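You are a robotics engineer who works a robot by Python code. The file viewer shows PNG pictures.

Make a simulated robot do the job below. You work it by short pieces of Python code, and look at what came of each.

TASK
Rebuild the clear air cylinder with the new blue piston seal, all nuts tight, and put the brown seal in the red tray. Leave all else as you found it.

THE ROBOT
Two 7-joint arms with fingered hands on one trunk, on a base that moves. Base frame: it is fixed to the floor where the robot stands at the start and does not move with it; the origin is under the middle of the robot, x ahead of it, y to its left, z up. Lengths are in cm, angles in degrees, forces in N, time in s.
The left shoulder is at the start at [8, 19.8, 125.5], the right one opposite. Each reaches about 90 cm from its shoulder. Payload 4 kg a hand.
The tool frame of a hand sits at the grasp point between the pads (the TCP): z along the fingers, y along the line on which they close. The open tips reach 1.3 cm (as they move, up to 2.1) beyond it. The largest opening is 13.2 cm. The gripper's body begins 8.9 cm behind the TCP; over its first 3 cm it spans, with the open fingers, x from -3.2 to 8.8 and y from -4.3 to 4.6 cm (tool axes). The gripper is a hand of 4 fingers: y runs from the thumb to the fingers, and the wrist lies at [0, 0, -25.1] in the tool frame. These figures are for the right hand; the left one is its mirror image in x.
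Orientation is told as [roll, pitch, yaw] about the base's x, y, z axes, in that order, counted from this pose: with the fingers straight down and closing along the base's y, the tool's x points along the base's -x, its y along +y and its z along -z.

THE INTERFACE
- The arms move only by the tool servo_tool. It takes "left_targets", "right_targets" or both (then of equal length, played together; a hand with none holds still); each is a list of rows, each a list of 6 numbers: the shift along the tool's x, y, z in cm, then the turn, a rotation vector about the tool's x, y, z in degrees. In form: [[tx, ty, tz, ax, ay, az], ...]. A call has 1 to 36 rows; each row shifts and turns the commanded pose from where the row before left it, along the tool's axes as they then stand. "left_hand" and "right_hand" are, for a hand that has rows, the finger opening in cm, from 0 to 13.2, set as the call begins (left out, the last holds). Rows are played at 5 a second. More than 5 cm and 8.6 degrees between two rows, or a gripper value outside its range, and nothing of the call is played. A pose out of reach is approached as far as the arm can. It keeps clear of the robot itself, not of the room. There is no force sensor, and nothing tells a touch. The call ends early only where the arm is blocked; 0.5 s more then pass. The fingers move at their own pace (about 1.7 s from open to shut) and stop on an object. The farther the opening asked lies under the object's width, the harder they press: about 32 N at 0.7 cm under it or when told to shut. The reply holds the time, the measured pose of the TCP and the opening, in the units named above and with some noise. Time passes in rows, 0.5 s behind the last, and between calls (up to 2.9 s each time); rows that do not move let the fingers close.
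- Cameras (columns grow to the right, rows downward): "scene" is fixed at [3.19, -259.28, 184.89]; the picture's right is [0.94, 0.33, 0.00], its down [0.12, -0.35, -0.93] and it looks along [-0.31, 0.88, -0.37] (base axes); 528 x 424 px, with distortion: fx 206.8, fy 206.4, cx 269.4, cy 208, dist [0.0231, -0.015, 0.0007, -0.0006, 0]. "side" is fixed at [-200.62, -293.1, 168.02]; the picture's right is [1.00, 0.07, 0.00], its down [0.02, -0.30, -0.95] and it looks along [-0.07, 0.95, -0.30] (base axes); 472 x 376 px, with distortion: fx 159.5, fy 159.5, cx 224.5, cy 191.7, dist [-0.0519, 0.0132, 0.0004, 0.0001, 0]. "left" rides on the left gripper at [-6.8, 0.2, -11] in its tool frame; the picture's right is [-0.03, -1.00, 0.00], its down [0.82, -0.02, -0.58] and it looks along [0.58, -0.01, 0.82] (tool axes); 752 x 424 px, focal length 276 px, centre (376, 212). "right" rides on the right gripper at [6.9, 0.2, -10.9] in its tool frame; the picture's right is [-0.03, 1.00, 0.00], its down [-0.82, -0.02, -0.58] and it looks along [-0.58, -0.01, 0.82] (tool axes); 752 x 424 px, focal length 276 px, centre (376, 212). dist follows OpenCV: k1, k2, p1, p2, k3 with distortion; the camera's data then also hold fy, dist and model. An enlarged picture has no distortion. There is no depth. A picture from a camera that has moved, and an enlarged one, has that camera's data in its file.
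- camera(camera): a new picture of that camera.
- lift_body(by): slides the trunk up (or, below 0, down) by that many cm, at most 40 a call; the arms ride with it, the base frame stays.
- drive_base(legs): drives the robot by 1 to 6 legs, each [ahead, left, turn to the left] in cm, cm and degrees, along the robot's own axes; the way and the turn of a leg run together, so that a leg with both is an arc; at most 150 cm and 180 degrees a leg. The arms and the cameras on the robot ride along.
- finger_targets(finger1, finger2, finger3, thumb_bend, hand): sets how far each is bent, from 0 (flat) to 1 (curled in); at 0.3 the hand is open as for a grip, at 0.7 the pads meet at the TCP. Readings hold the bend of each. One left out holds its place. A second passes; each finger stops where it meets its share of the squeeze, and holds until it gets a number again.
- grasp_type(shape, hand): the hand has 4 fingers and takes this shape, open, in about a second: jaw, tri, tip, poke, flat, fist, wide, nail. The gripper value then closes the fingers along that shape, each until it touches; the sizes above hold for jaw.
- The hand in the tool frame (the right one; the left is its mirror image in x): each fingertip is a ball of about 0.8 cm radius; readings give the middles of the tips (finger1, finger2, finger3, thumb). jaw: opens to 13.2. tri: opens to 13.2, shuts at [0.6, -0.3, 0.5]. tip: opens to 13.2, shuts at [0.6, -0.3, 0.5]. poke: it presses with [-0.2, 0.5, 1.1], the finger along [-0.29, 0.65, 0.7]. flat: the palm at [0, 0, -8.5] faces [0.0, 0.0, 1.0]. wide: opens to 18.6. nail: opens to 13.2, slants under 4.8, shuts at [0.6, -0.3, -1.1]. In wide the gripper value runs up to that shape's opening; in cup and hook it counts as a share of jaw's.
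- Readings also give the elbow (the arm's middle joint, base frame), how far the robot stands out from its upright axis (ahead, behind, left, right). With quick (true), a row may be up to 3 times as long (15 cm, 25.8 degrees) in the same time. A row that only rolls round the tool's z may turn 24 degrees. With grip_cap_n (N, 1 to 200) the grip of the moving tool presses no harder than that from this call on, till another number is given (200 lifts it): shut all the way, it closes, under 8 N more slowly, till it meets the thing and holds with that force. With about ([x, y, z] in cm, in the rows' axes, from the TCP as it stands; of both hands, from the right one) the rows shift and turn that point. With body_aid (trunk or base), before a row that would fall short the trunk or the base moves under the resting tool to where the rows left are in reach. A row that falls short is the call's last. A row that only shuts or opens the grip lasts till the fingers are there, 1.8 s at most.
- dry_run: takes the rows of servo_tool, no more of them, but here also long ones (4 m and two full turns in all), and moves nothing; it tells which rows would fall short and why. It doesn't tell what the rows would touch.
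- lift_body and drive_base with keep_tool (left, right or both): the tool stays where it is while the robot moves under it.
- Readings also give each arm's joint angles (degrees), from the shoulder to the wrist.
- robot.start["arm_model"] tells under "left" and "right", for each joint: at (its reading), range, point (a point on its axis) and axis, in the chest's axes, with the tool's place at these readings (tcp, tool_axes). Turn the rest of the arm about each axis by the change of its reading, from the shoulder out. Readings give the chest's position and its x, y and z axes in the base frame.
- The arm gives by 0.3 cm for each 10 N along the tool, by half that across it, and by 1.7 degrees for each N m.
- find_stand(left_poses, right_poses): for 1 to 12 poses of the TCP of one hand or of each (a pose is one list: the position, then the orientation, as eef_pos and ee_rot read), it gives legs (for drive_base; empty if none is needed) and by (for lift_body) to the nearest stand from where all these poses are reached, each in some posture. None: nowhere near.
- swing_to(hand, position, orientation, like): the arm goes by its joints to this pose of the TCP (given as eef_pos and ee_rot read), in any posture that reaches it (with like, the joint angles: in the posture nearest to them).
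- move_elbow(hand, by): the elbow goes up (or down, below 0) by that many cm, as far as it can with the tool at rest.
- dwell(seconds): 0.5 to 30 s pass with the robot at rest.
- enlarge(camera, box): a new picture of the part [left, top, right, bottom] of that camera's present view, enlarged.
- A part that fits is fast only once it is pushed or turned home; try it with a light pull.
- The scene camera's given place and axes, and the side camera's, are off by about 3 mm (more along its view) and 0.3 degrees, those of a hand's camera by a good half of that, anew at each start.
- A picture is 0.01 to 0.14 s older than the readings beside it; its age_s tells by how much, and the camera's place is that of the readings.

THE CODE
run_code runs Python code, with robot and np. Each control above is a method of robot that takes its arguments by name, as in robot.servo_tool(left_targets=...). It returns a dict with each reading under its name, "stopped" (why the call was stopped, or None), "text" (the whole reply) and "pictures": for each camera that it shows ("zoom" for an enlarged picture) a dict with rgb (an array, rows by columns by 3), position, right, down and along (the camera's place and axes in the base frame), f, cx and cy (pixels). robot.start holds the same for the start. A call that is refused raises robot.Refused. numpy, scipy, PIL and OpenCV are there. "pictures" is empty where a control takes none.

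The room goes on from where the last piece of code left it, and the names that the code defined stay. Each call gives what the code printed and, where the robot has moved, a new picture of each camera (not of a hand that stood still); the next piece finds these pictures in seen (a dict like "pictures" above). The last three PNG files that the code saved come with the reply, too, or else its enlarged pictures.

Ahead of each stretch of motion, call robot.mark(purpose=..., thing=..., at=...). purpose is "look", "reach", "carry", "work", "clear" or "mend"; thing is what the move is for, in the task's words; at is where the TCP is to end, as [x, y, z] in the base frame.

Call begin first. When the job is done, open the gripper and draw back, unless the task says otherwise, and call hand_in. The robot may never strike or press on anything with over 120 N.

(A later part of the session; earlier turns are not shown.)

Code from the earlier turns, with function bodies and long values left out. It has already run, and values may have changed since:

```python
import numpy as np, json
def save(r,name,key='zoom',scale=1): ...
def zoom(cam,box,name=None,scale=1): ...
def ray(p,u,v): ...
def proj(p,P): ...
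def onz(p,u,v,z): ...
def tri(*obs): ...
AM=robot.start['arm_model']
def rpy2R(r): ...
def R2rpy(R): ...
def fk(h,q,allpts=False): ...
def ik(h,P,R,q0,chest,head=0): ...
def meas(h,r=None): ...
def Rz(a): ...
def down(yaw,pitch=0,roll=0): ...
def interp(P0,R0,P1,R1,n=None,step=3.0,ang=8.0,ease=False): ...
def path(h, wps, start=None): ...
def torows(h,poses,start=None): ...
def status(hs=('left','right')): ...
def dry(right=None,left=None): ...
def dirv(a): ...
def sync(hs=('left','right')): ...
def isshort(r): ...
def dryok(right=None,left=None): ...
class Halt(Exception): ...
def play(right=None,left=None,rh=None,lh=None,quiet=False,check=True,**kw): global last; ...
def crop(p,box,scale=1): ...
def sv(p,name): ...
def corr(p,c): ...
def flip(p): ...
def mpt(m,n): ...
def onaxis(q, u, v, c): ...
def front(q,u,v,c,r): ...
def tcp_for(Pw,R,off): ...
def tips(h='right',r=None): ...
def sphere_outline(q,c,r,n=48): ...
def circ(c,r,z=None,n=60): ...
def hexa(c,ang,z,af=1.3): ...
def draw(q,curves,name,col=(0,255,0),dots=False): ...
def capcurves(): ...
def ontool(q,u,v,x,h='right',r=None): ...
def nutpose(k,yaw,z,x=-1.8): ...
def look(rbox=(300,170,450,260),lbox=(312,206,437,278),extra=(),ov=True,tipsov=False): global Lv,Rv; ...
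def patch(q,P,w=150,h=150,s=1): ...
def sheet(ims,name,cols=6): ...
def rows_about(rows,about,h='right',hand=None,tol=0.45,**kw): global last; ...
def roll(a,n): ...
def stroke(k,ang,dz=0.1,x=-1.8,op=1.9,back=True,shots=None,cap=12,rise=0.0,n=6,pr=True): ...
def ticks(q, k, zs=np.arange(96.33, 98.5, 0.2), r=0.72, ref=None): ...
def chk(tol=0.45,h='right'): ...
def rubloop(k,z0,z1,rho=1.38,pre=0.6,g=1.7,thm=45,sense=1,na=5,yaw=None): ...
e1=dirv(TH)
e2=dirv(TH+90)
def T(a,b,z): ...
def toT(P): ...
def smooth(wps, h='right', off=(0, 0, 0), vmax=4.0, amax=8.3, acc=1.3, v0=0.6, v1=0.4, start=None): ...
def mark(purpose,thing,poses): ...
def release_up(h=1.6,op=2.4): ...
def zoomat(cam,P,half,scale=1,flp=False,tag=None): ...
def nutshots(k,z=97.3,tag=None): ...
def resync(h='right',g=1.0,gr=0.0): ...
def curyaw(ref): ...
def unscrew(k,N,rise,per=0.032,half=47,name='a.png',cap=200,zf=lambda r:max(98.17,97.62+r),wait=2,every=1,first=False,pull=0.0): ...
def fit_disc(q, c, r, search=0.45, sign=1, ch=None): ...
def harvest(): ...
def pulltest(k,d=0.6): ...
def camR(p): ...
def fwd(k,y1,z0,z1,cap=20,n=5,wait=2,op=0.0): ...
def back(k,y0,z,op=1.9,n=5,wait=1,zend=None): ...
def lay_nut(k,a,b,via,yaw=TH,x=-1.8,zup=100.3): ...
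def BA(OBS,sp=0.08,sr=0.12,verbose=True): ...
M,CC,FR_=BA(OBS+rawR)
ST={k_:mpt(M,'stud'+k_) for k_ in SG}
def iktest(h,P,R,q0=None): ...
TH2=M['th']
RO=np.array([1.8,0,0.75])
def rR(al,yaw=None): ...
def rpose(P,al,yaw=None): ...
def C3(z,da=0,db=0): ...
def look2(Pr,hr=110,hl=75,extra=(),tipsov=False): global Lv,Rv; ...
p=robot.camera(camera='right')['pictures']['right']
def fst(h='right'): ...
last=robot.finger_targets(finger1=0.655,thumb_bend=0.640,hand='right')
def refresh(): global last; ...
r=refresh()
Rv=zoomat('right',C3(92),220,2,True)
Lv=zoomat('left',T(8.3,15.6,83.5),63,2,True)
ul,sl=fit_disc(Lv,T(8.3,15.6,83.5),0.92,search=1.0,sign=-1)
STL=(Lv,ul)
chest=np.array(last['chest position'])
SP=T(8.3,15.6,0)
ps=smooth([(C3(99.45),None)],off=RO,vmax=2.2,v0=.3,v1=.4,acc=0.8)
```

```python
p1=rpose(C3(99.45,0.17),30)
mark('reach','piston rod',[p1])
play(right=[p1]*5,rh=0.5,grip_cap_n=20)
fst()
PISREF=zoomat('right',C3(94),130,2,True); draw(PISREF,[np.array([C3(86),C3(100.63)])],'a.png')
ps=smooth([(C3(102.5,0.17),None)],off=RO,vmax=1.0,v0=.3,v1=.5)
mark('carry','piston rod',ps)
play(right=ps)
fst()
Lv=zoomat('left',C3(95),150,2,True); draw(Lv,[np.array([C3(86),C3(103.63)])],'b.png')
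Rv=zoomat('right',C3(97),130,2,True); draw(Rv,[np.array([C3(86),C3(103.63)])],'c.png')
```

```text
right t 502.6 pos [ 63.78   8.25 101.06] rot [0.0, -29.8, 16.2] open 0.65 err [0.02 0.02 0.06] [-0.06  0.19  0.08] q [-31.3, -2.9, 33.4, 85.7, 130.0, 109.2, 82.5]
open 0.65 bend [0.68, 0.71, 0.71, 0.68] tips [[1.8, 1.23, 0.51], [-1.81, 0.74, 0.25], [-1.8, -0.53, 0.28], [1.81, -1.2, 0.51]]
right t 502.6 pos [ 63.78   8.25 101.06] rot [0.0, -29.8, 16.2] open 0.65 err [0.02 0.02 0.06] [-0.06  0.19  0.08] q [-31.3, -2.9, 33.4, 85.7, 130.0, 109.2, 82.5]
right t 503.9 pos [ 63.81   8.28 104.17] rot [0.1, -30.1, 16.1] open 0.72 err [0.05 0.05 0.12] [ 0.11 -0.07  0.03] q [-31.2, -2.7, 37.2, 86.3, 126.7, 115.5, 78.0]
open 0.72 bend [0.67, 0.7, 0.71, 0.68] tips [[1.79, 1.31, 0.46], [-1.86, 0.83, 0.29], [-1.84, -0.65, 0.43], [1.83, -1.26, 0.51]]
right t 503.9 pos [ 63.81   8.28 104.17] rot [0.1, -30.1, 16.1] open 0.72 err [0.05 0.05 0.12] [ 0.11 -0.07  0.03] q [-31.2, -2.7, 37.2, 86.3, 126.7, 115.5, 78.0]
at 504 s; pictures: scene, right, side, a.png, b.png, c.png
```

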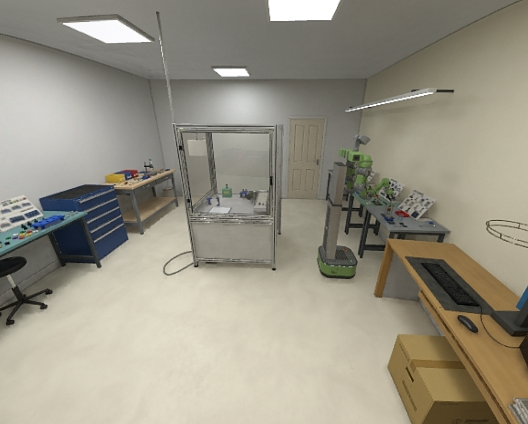

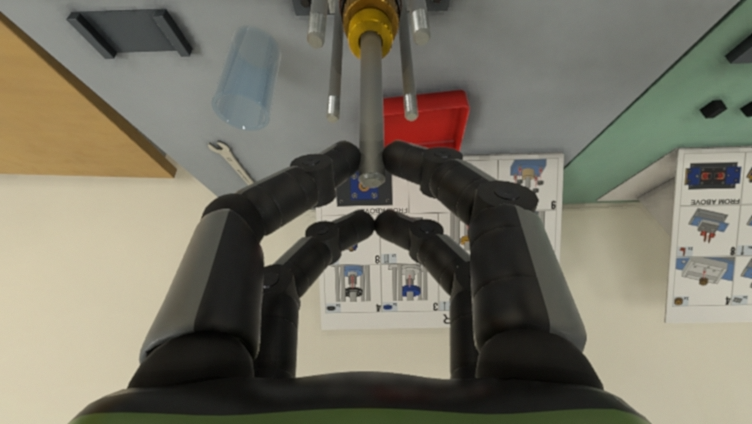

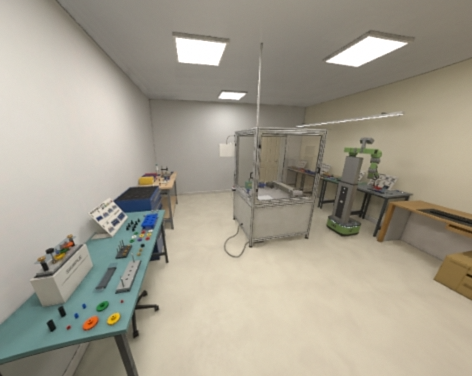

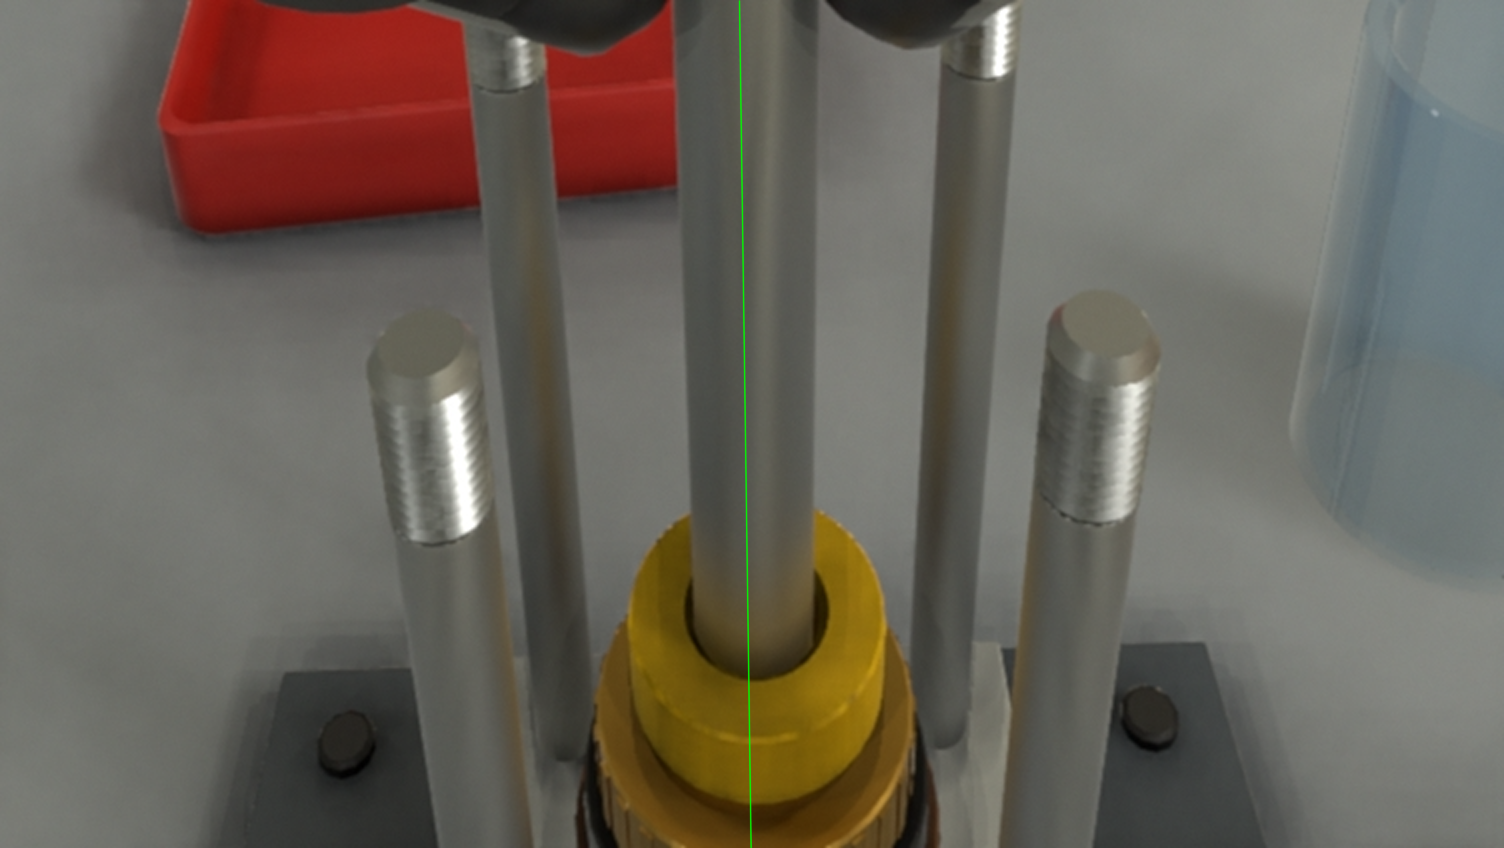

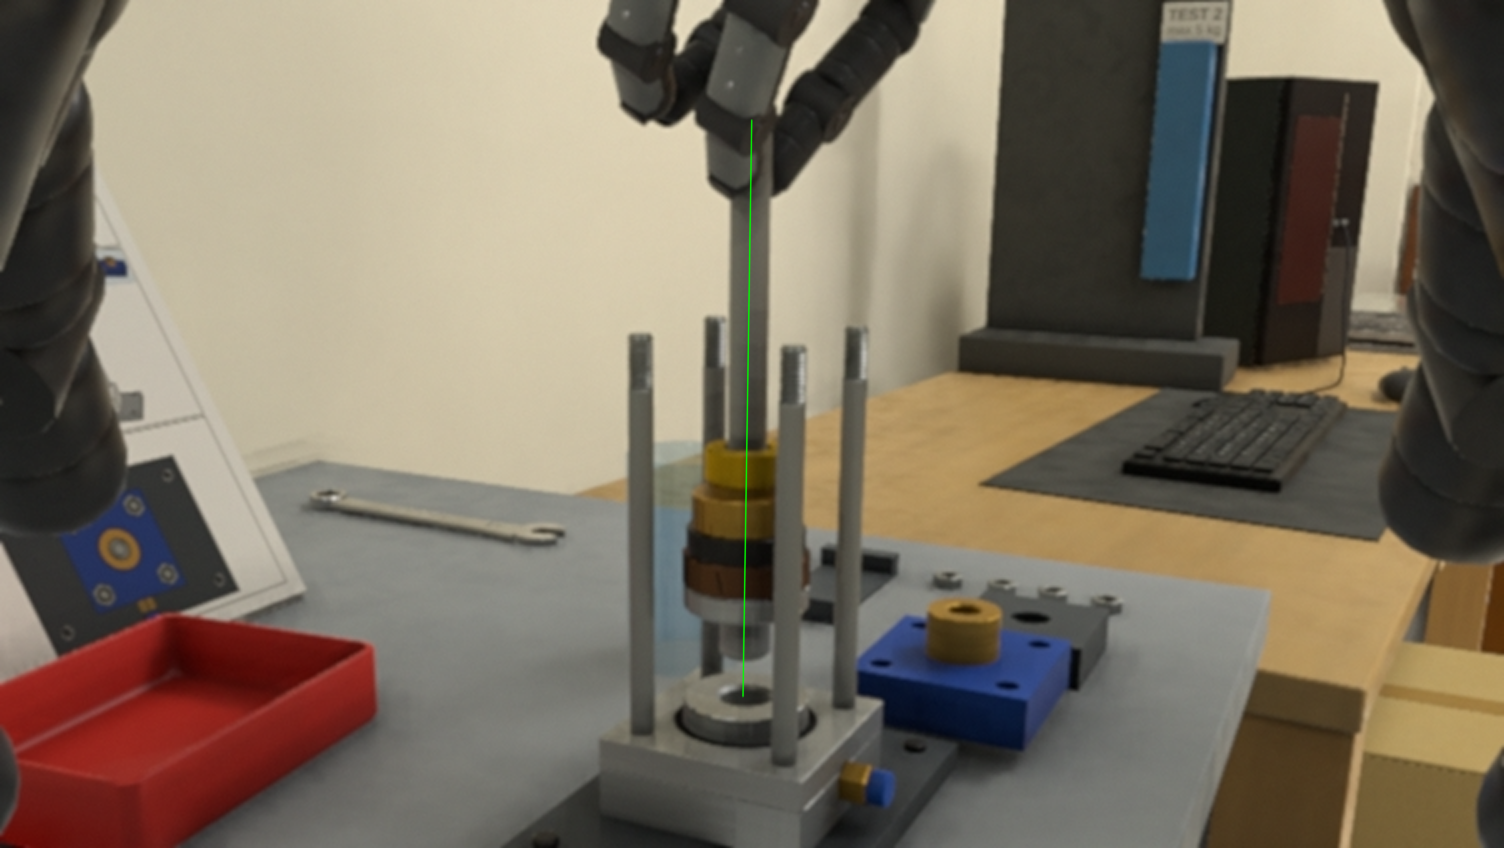

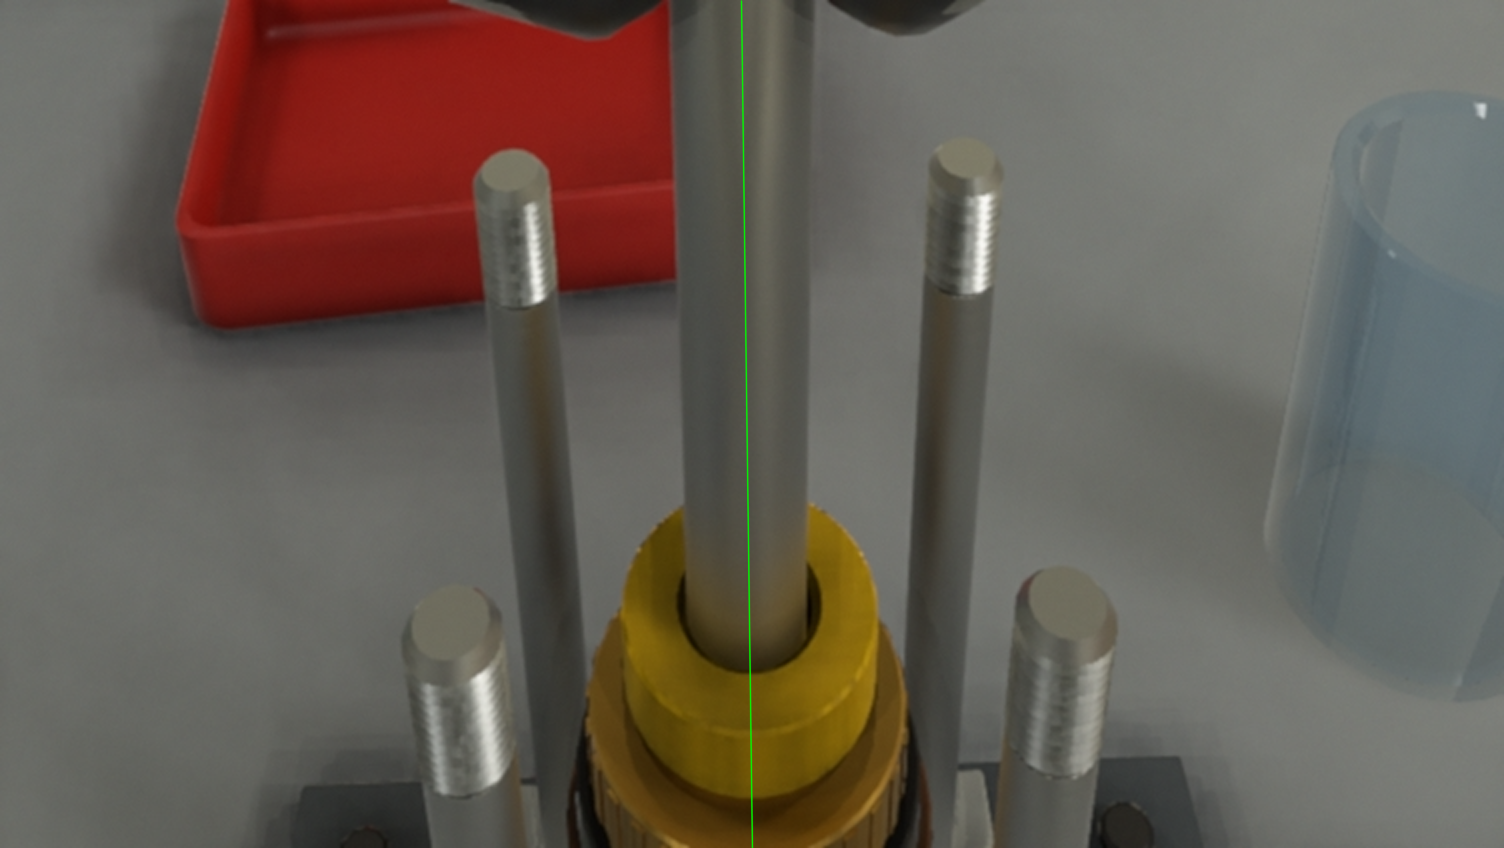

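```python
q=corr(p,CC['right'])
ur,sr=fit_disc(q,T(8.2,15.5,83.5),0.88,search=1.0,sign=-1); print('R',toT(onz(q,*ur,83.5)).round(2),sr)
Pt,res=tri((q,*ur),(STL[0],*STL[1])); print(toT(Pt).round(2),res)
print('cyl check', [toT(onz(q,*fit_disc(q,np.r_[ST[k][:2],97.75],0.3,search=.3)[0],97.75)).round(2) for k in ST], [toT(np.r_[ST[k][:2],0]).round(2) for k in ST])
Lv=zoomat('left',C3(88.5),63,2,True)
draw(Lv,[circ(C3(87.7),0.8),circ(C3(89.15),1.95),circ(C3(86.1),0.9),circ(C3(86.1),2.0)],'b.png')
```

```text
R [ 8.46 15.5  83.5 ] 0.9523027753081035
[ 8.11 15.87 83.75] [0.17, 0.17]
cyl check [array([11.54, 32.24, 97.75]), array([10.13, 36.92, 97.75]), array([14.78, 32.34, 97.75]), array([14.91, 37.04, 97.75])] [array([10.29, 32.28,  0.  ]), array([10.31, 37.1 ,  0.  ]), array([15.11, 32.27,  0.  ]), array([15.13, 37.09,  0.  ])]
at 504 s; pictures: b.png
```

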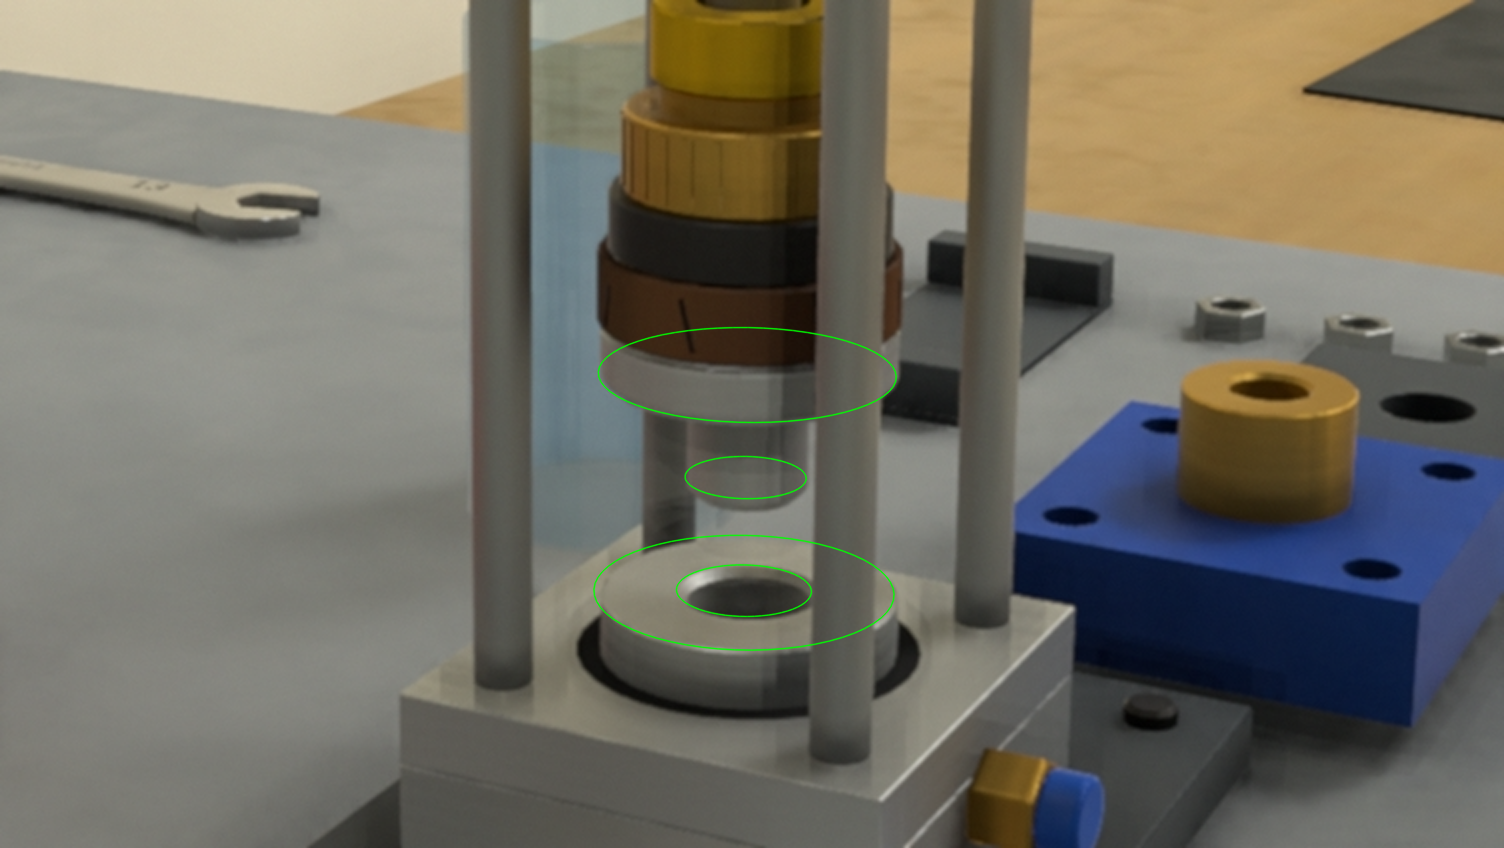

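```python
Pg,Rg=p1; PIN=Rg.T@(C3(84.5)-Pg); print(PIN)
SD=T(8.17,15.8,0)[:2]; ZS=83.7
def S3(z,da=0,db=0): return np.r_[SD,z]+da*e1+db*e2
YS=TH2-20
ps=smooth([(C3(92),None),(C3(97.6),None),(C3(98.3,-0.2,-3.5),rR(30,TH2-3)),(C3(96.5,-1.8,-10),rR(30,TH2-10)),(S3(89.5,0.2,0.9),rR(30,YS)),(S3(84.6),rR(30,YS))],off=PIN,vmax=2.6,acc=0.7,v0=.6,v1=.3)
print(len(ps)); print([toT(P+R@PIN).round(1).tolist() for P,R in ps])
mark('carry','piston rod',ps)
play(right=ps)
fst()
Lv=zoomat('left',S3(85.5),63,2,True)
draw(Lv,[circ(S3(84.6),0.65),circ(S3(86.2),1.95),circ(S3(ZS),0.9)],'b.png')
Rv=zoomat('right',S3(88),200,2,True); draw(Rv,[np.array([S3(84.6),S3(100.7)]),circ(S3(ZS),0.9)],'a.png')
zoom('scene',[376,198,406,222],'c.png',2)
```

```text
[ 9.42 -0.   13.61]
18
[[12.7, 34.7, 88.5], [12.7, 34.7, 90.1], [12.7, 34.7, 92.4], [12.7, 34.7, 95.0], [12.7, 34.7, 97.6], [12.6, 32.3, 98.2], [12.2, 29.8, 98.2], [11.7, 27.5, 97.6], [11.0, 25.2, 96.7], [10.4, 23.0, 95.7], [9.7, 20.9, 94.3], [9.1, 19.0, 92.8], [8.6, 17.4, 90.9], [8.3, 16.5, 89.0], [8.2, 16.1, 87.3], [8.2, 15.9, 86.0], [8.2, 15.8, 85.1], [8.2, 15.8, 84.6]]
right t 507.8 pos [ 64.83 -11.71 101.05] rot [0.3, -29.9, -3.9] open 0.54 err [ 0.07 -0.08 -0.05] [0.27 0.08 0.13] q [-10.3, -18.9, 33.9, 104.8, 128.2, 113.7, 78.5]
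open 0.54 bend [0.69, 0.68, 0.68, 0.68] tips [[1.79, 0.97, 0.51], [-1.74, 1.15, 0.51], [-1.83, -1.12, 0.49], [1.85, -1.14, 0.56]]
right t 507.8 pos [ 64.83 -11.71 101.05] rot [0.3, -29.9, -3.9] open 0.54 err [ 0.07 -0.08 -0.05] [0.27 0.08 0.13] q [-10.3, -18.9, 33.9, 104.8, 128.2, 113.7, 78.5]
at 508 s; pictures: scene, right, side, b.png, a.png, c.png
```

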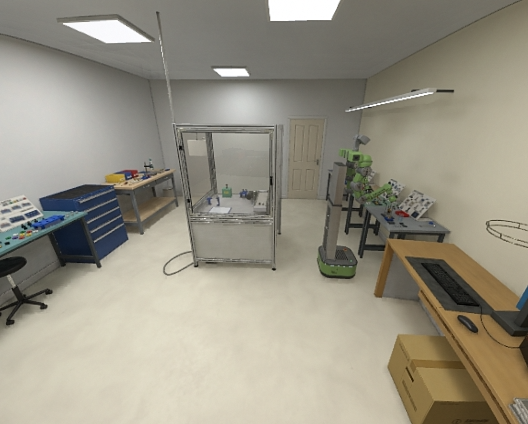

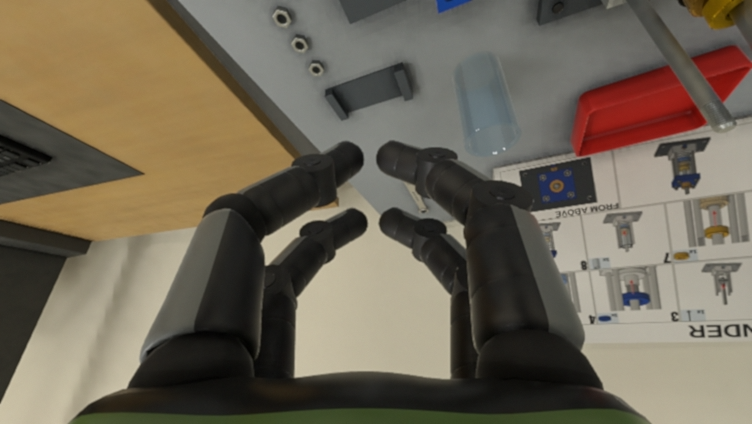

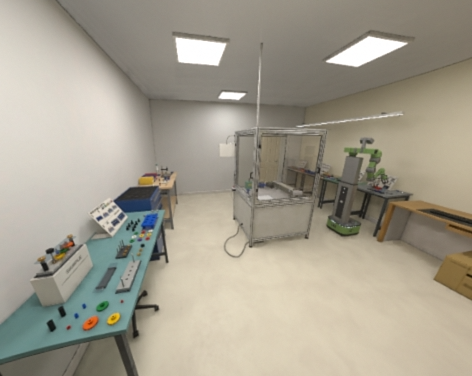

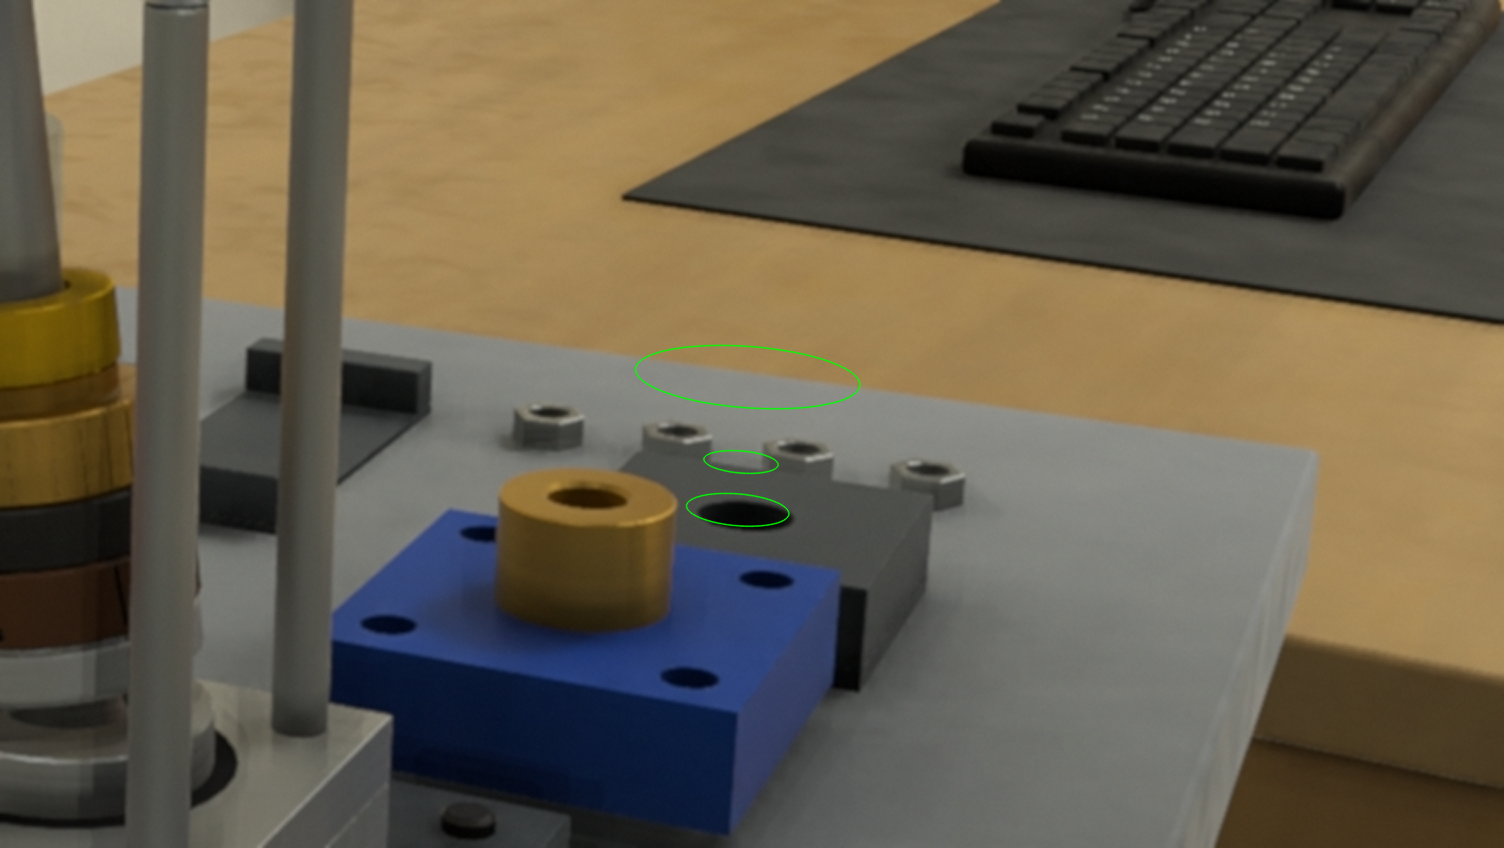

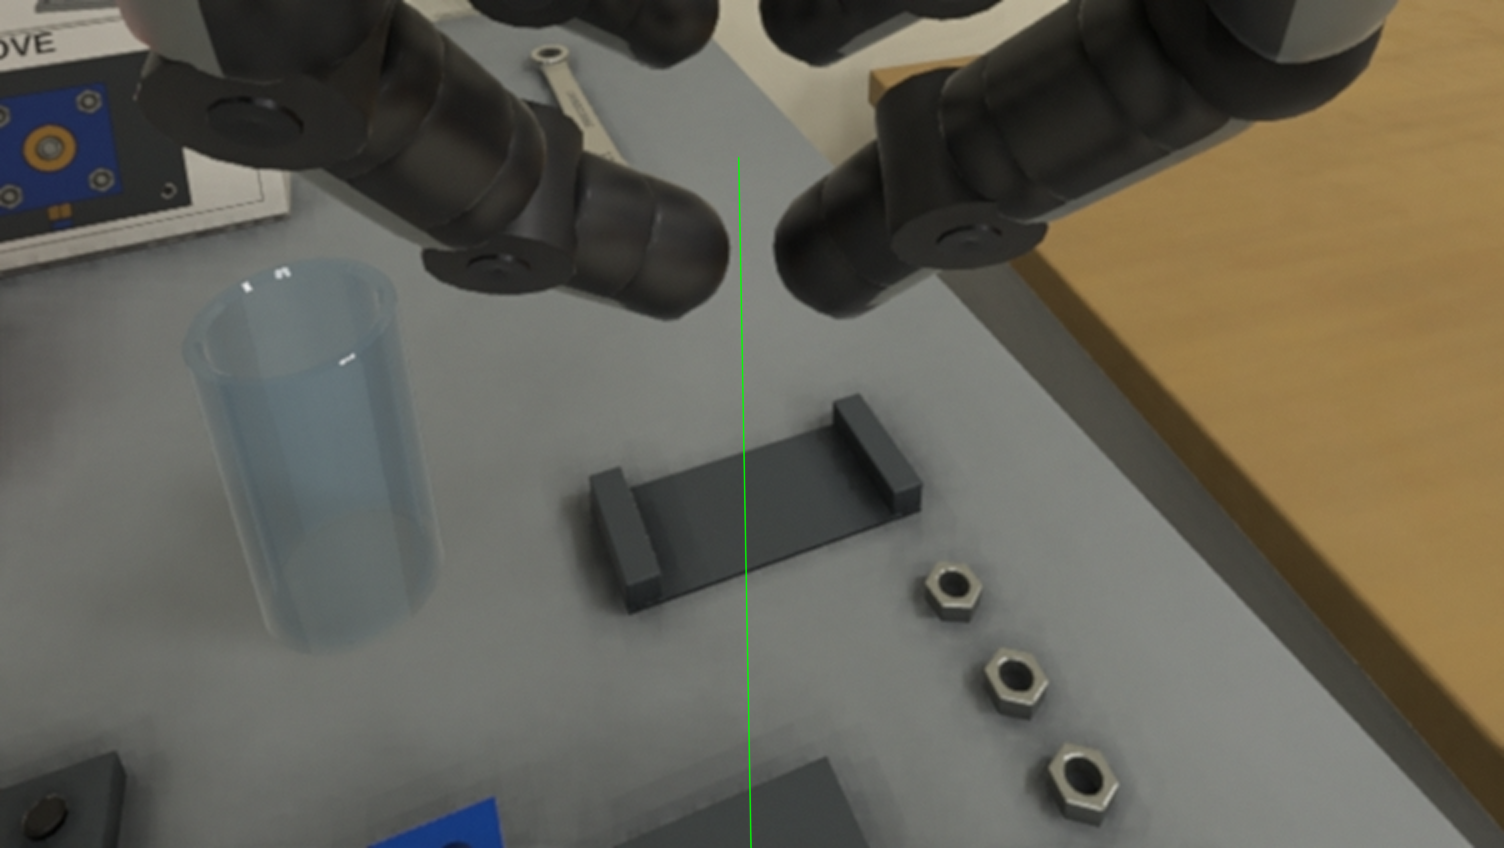

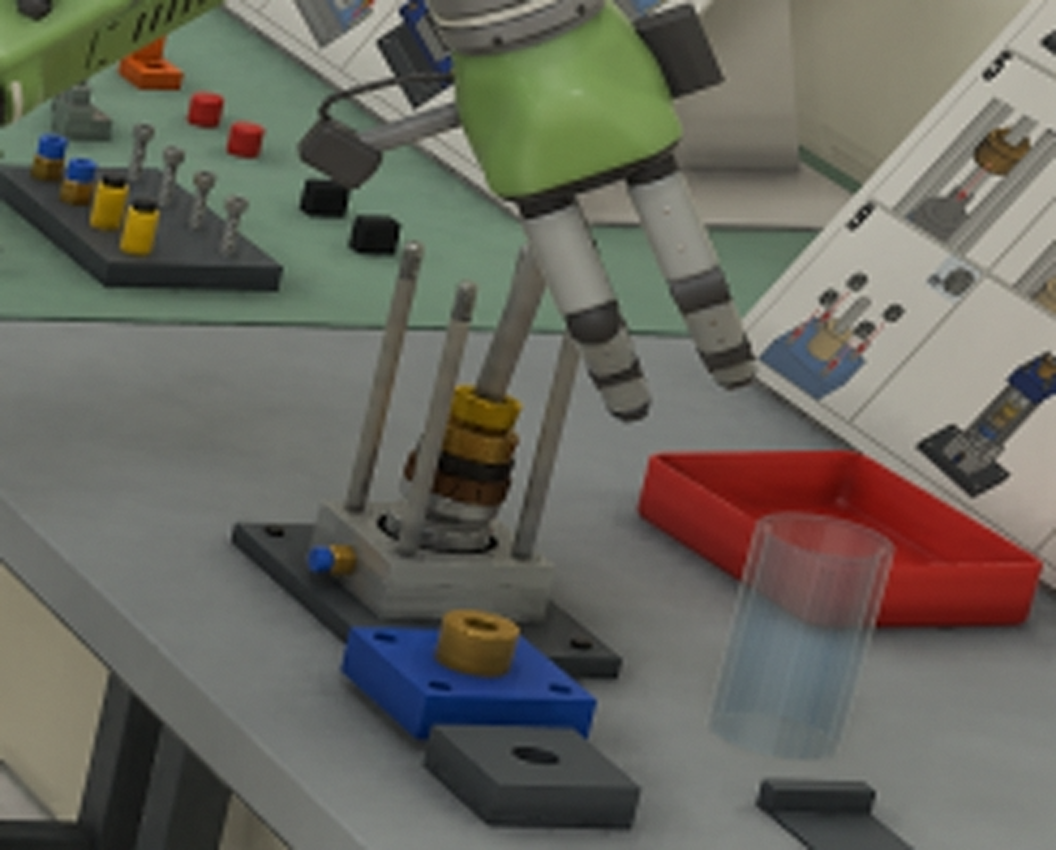

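```python
Lv=zoomat('left',C3(93),150,2,True); draw(Lv,[np.array([C3(86),C3(100.63)])],'a.png')
Lv2=zoomat('left',C3(88),63,2,True); draw(Lv2,[],'b.png')
Rv=zoom('right',[500,0,752,142],None,2); draw(flip(Rv),[],'c.png')
```

```text
at 508 s; pictures: a.png, b.png, c.png
```

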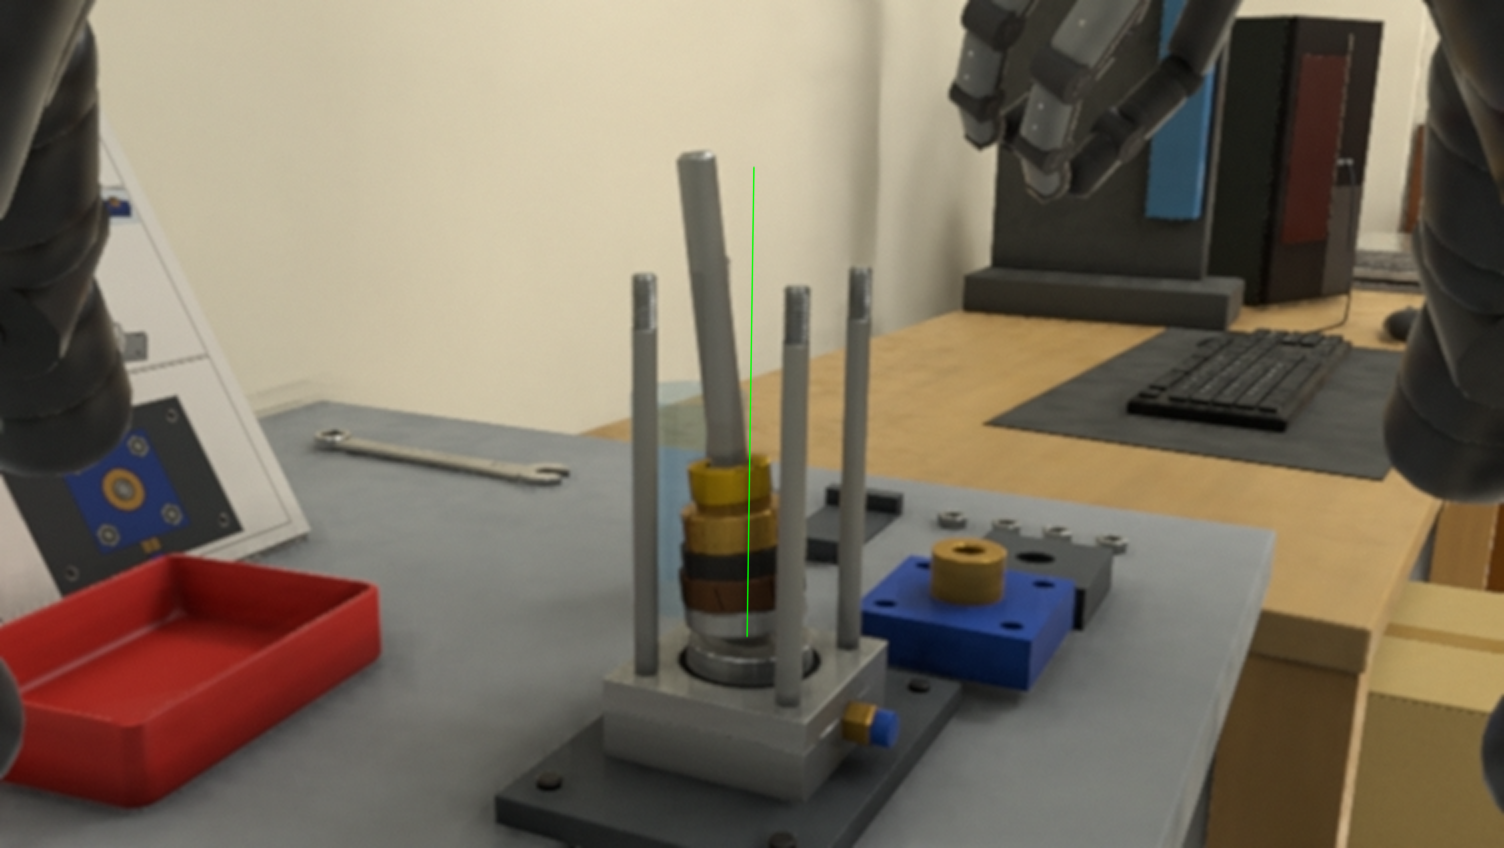

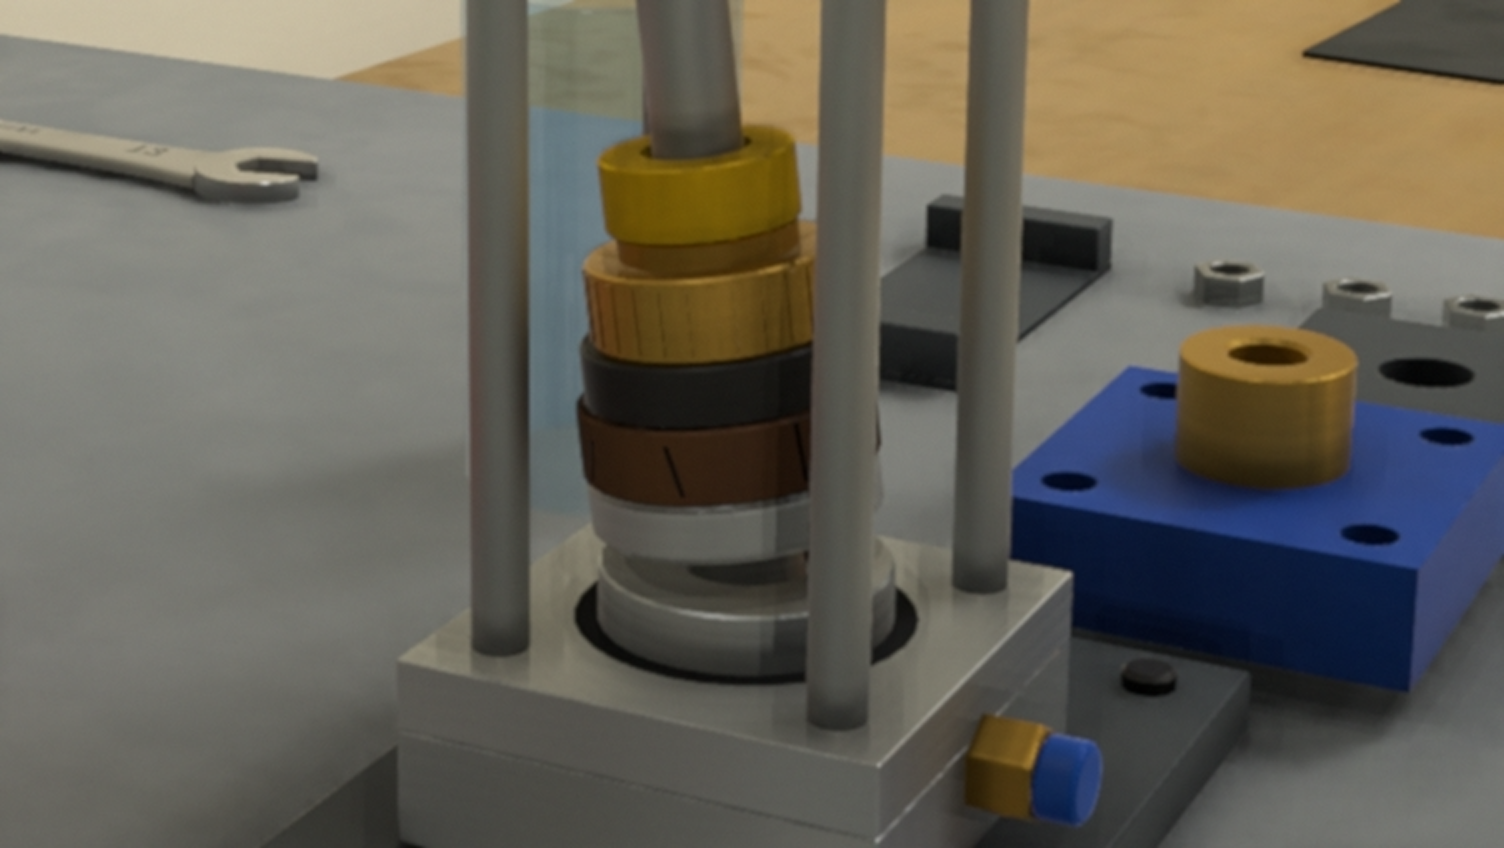

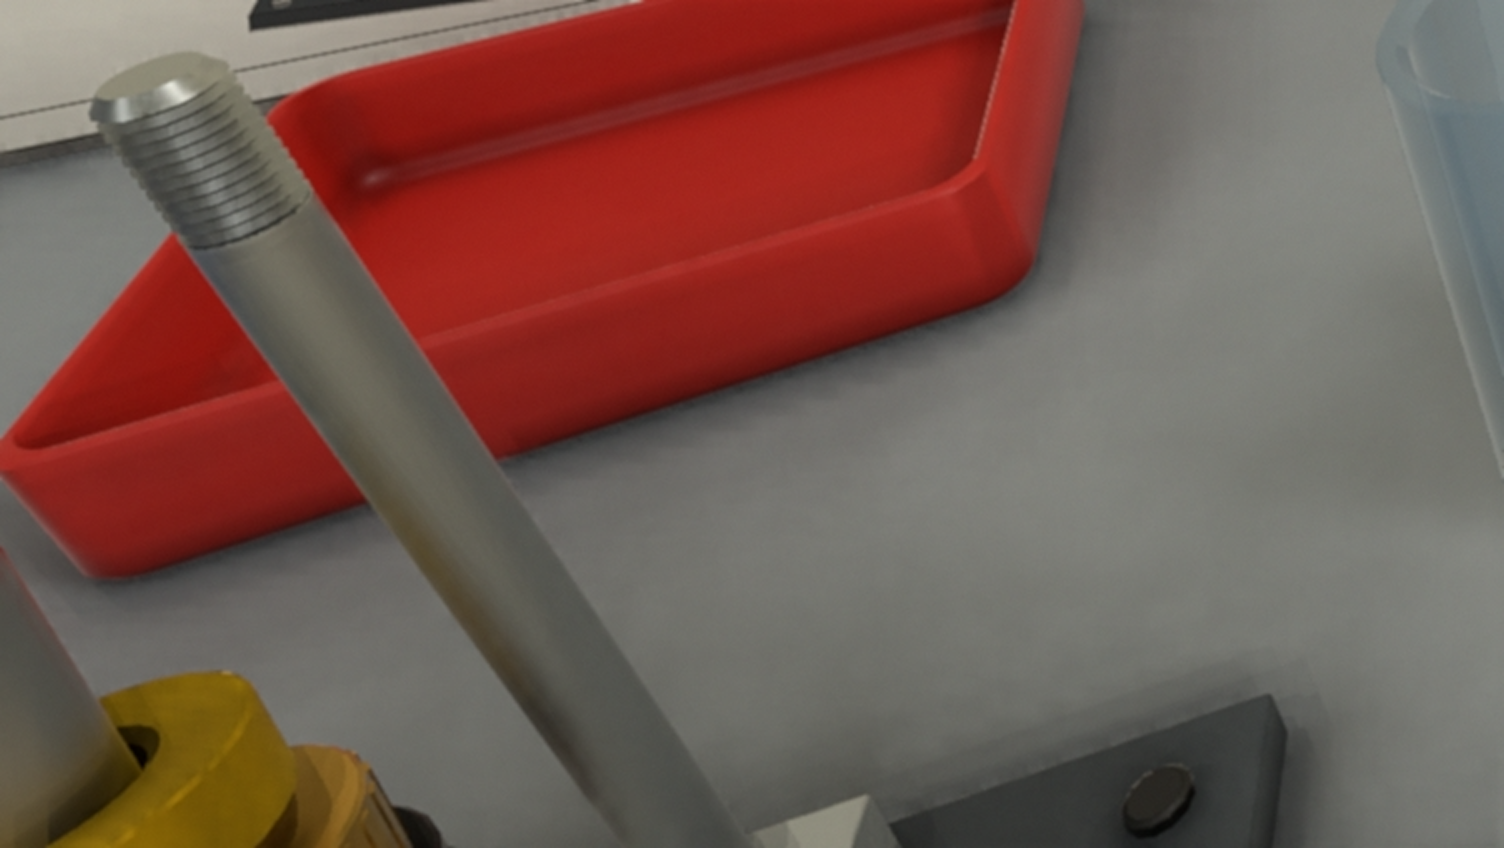

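```python
La=zoomat('left',C3(100.5,1.2),63,2,True); draw(La,[circ(C3(101.3,1.6,0),0.6),circ(C3(100.63),0.6)],'a.png')
Sc=zoom('scene',[380,196,400,212],None,3); draw(Sc,[np.array([C3(86),C3(100.63)])]+[np.array([np.r_[ST[k][:2],85.3],np.r_[ST[k][:2],97.75]]) for k in ST],'b.png')
Rr=flip(zoom('right',[626,0,752,71],None,2)); Rr=corr(Rr,CC['right']); draw(Rr,[circ(C3(91.9,0.6,0),1.3),circ(C3(91.2),1.3)],'c.png')
```

```text
at 508 s; pictures: a.png, b.png, c.png
```

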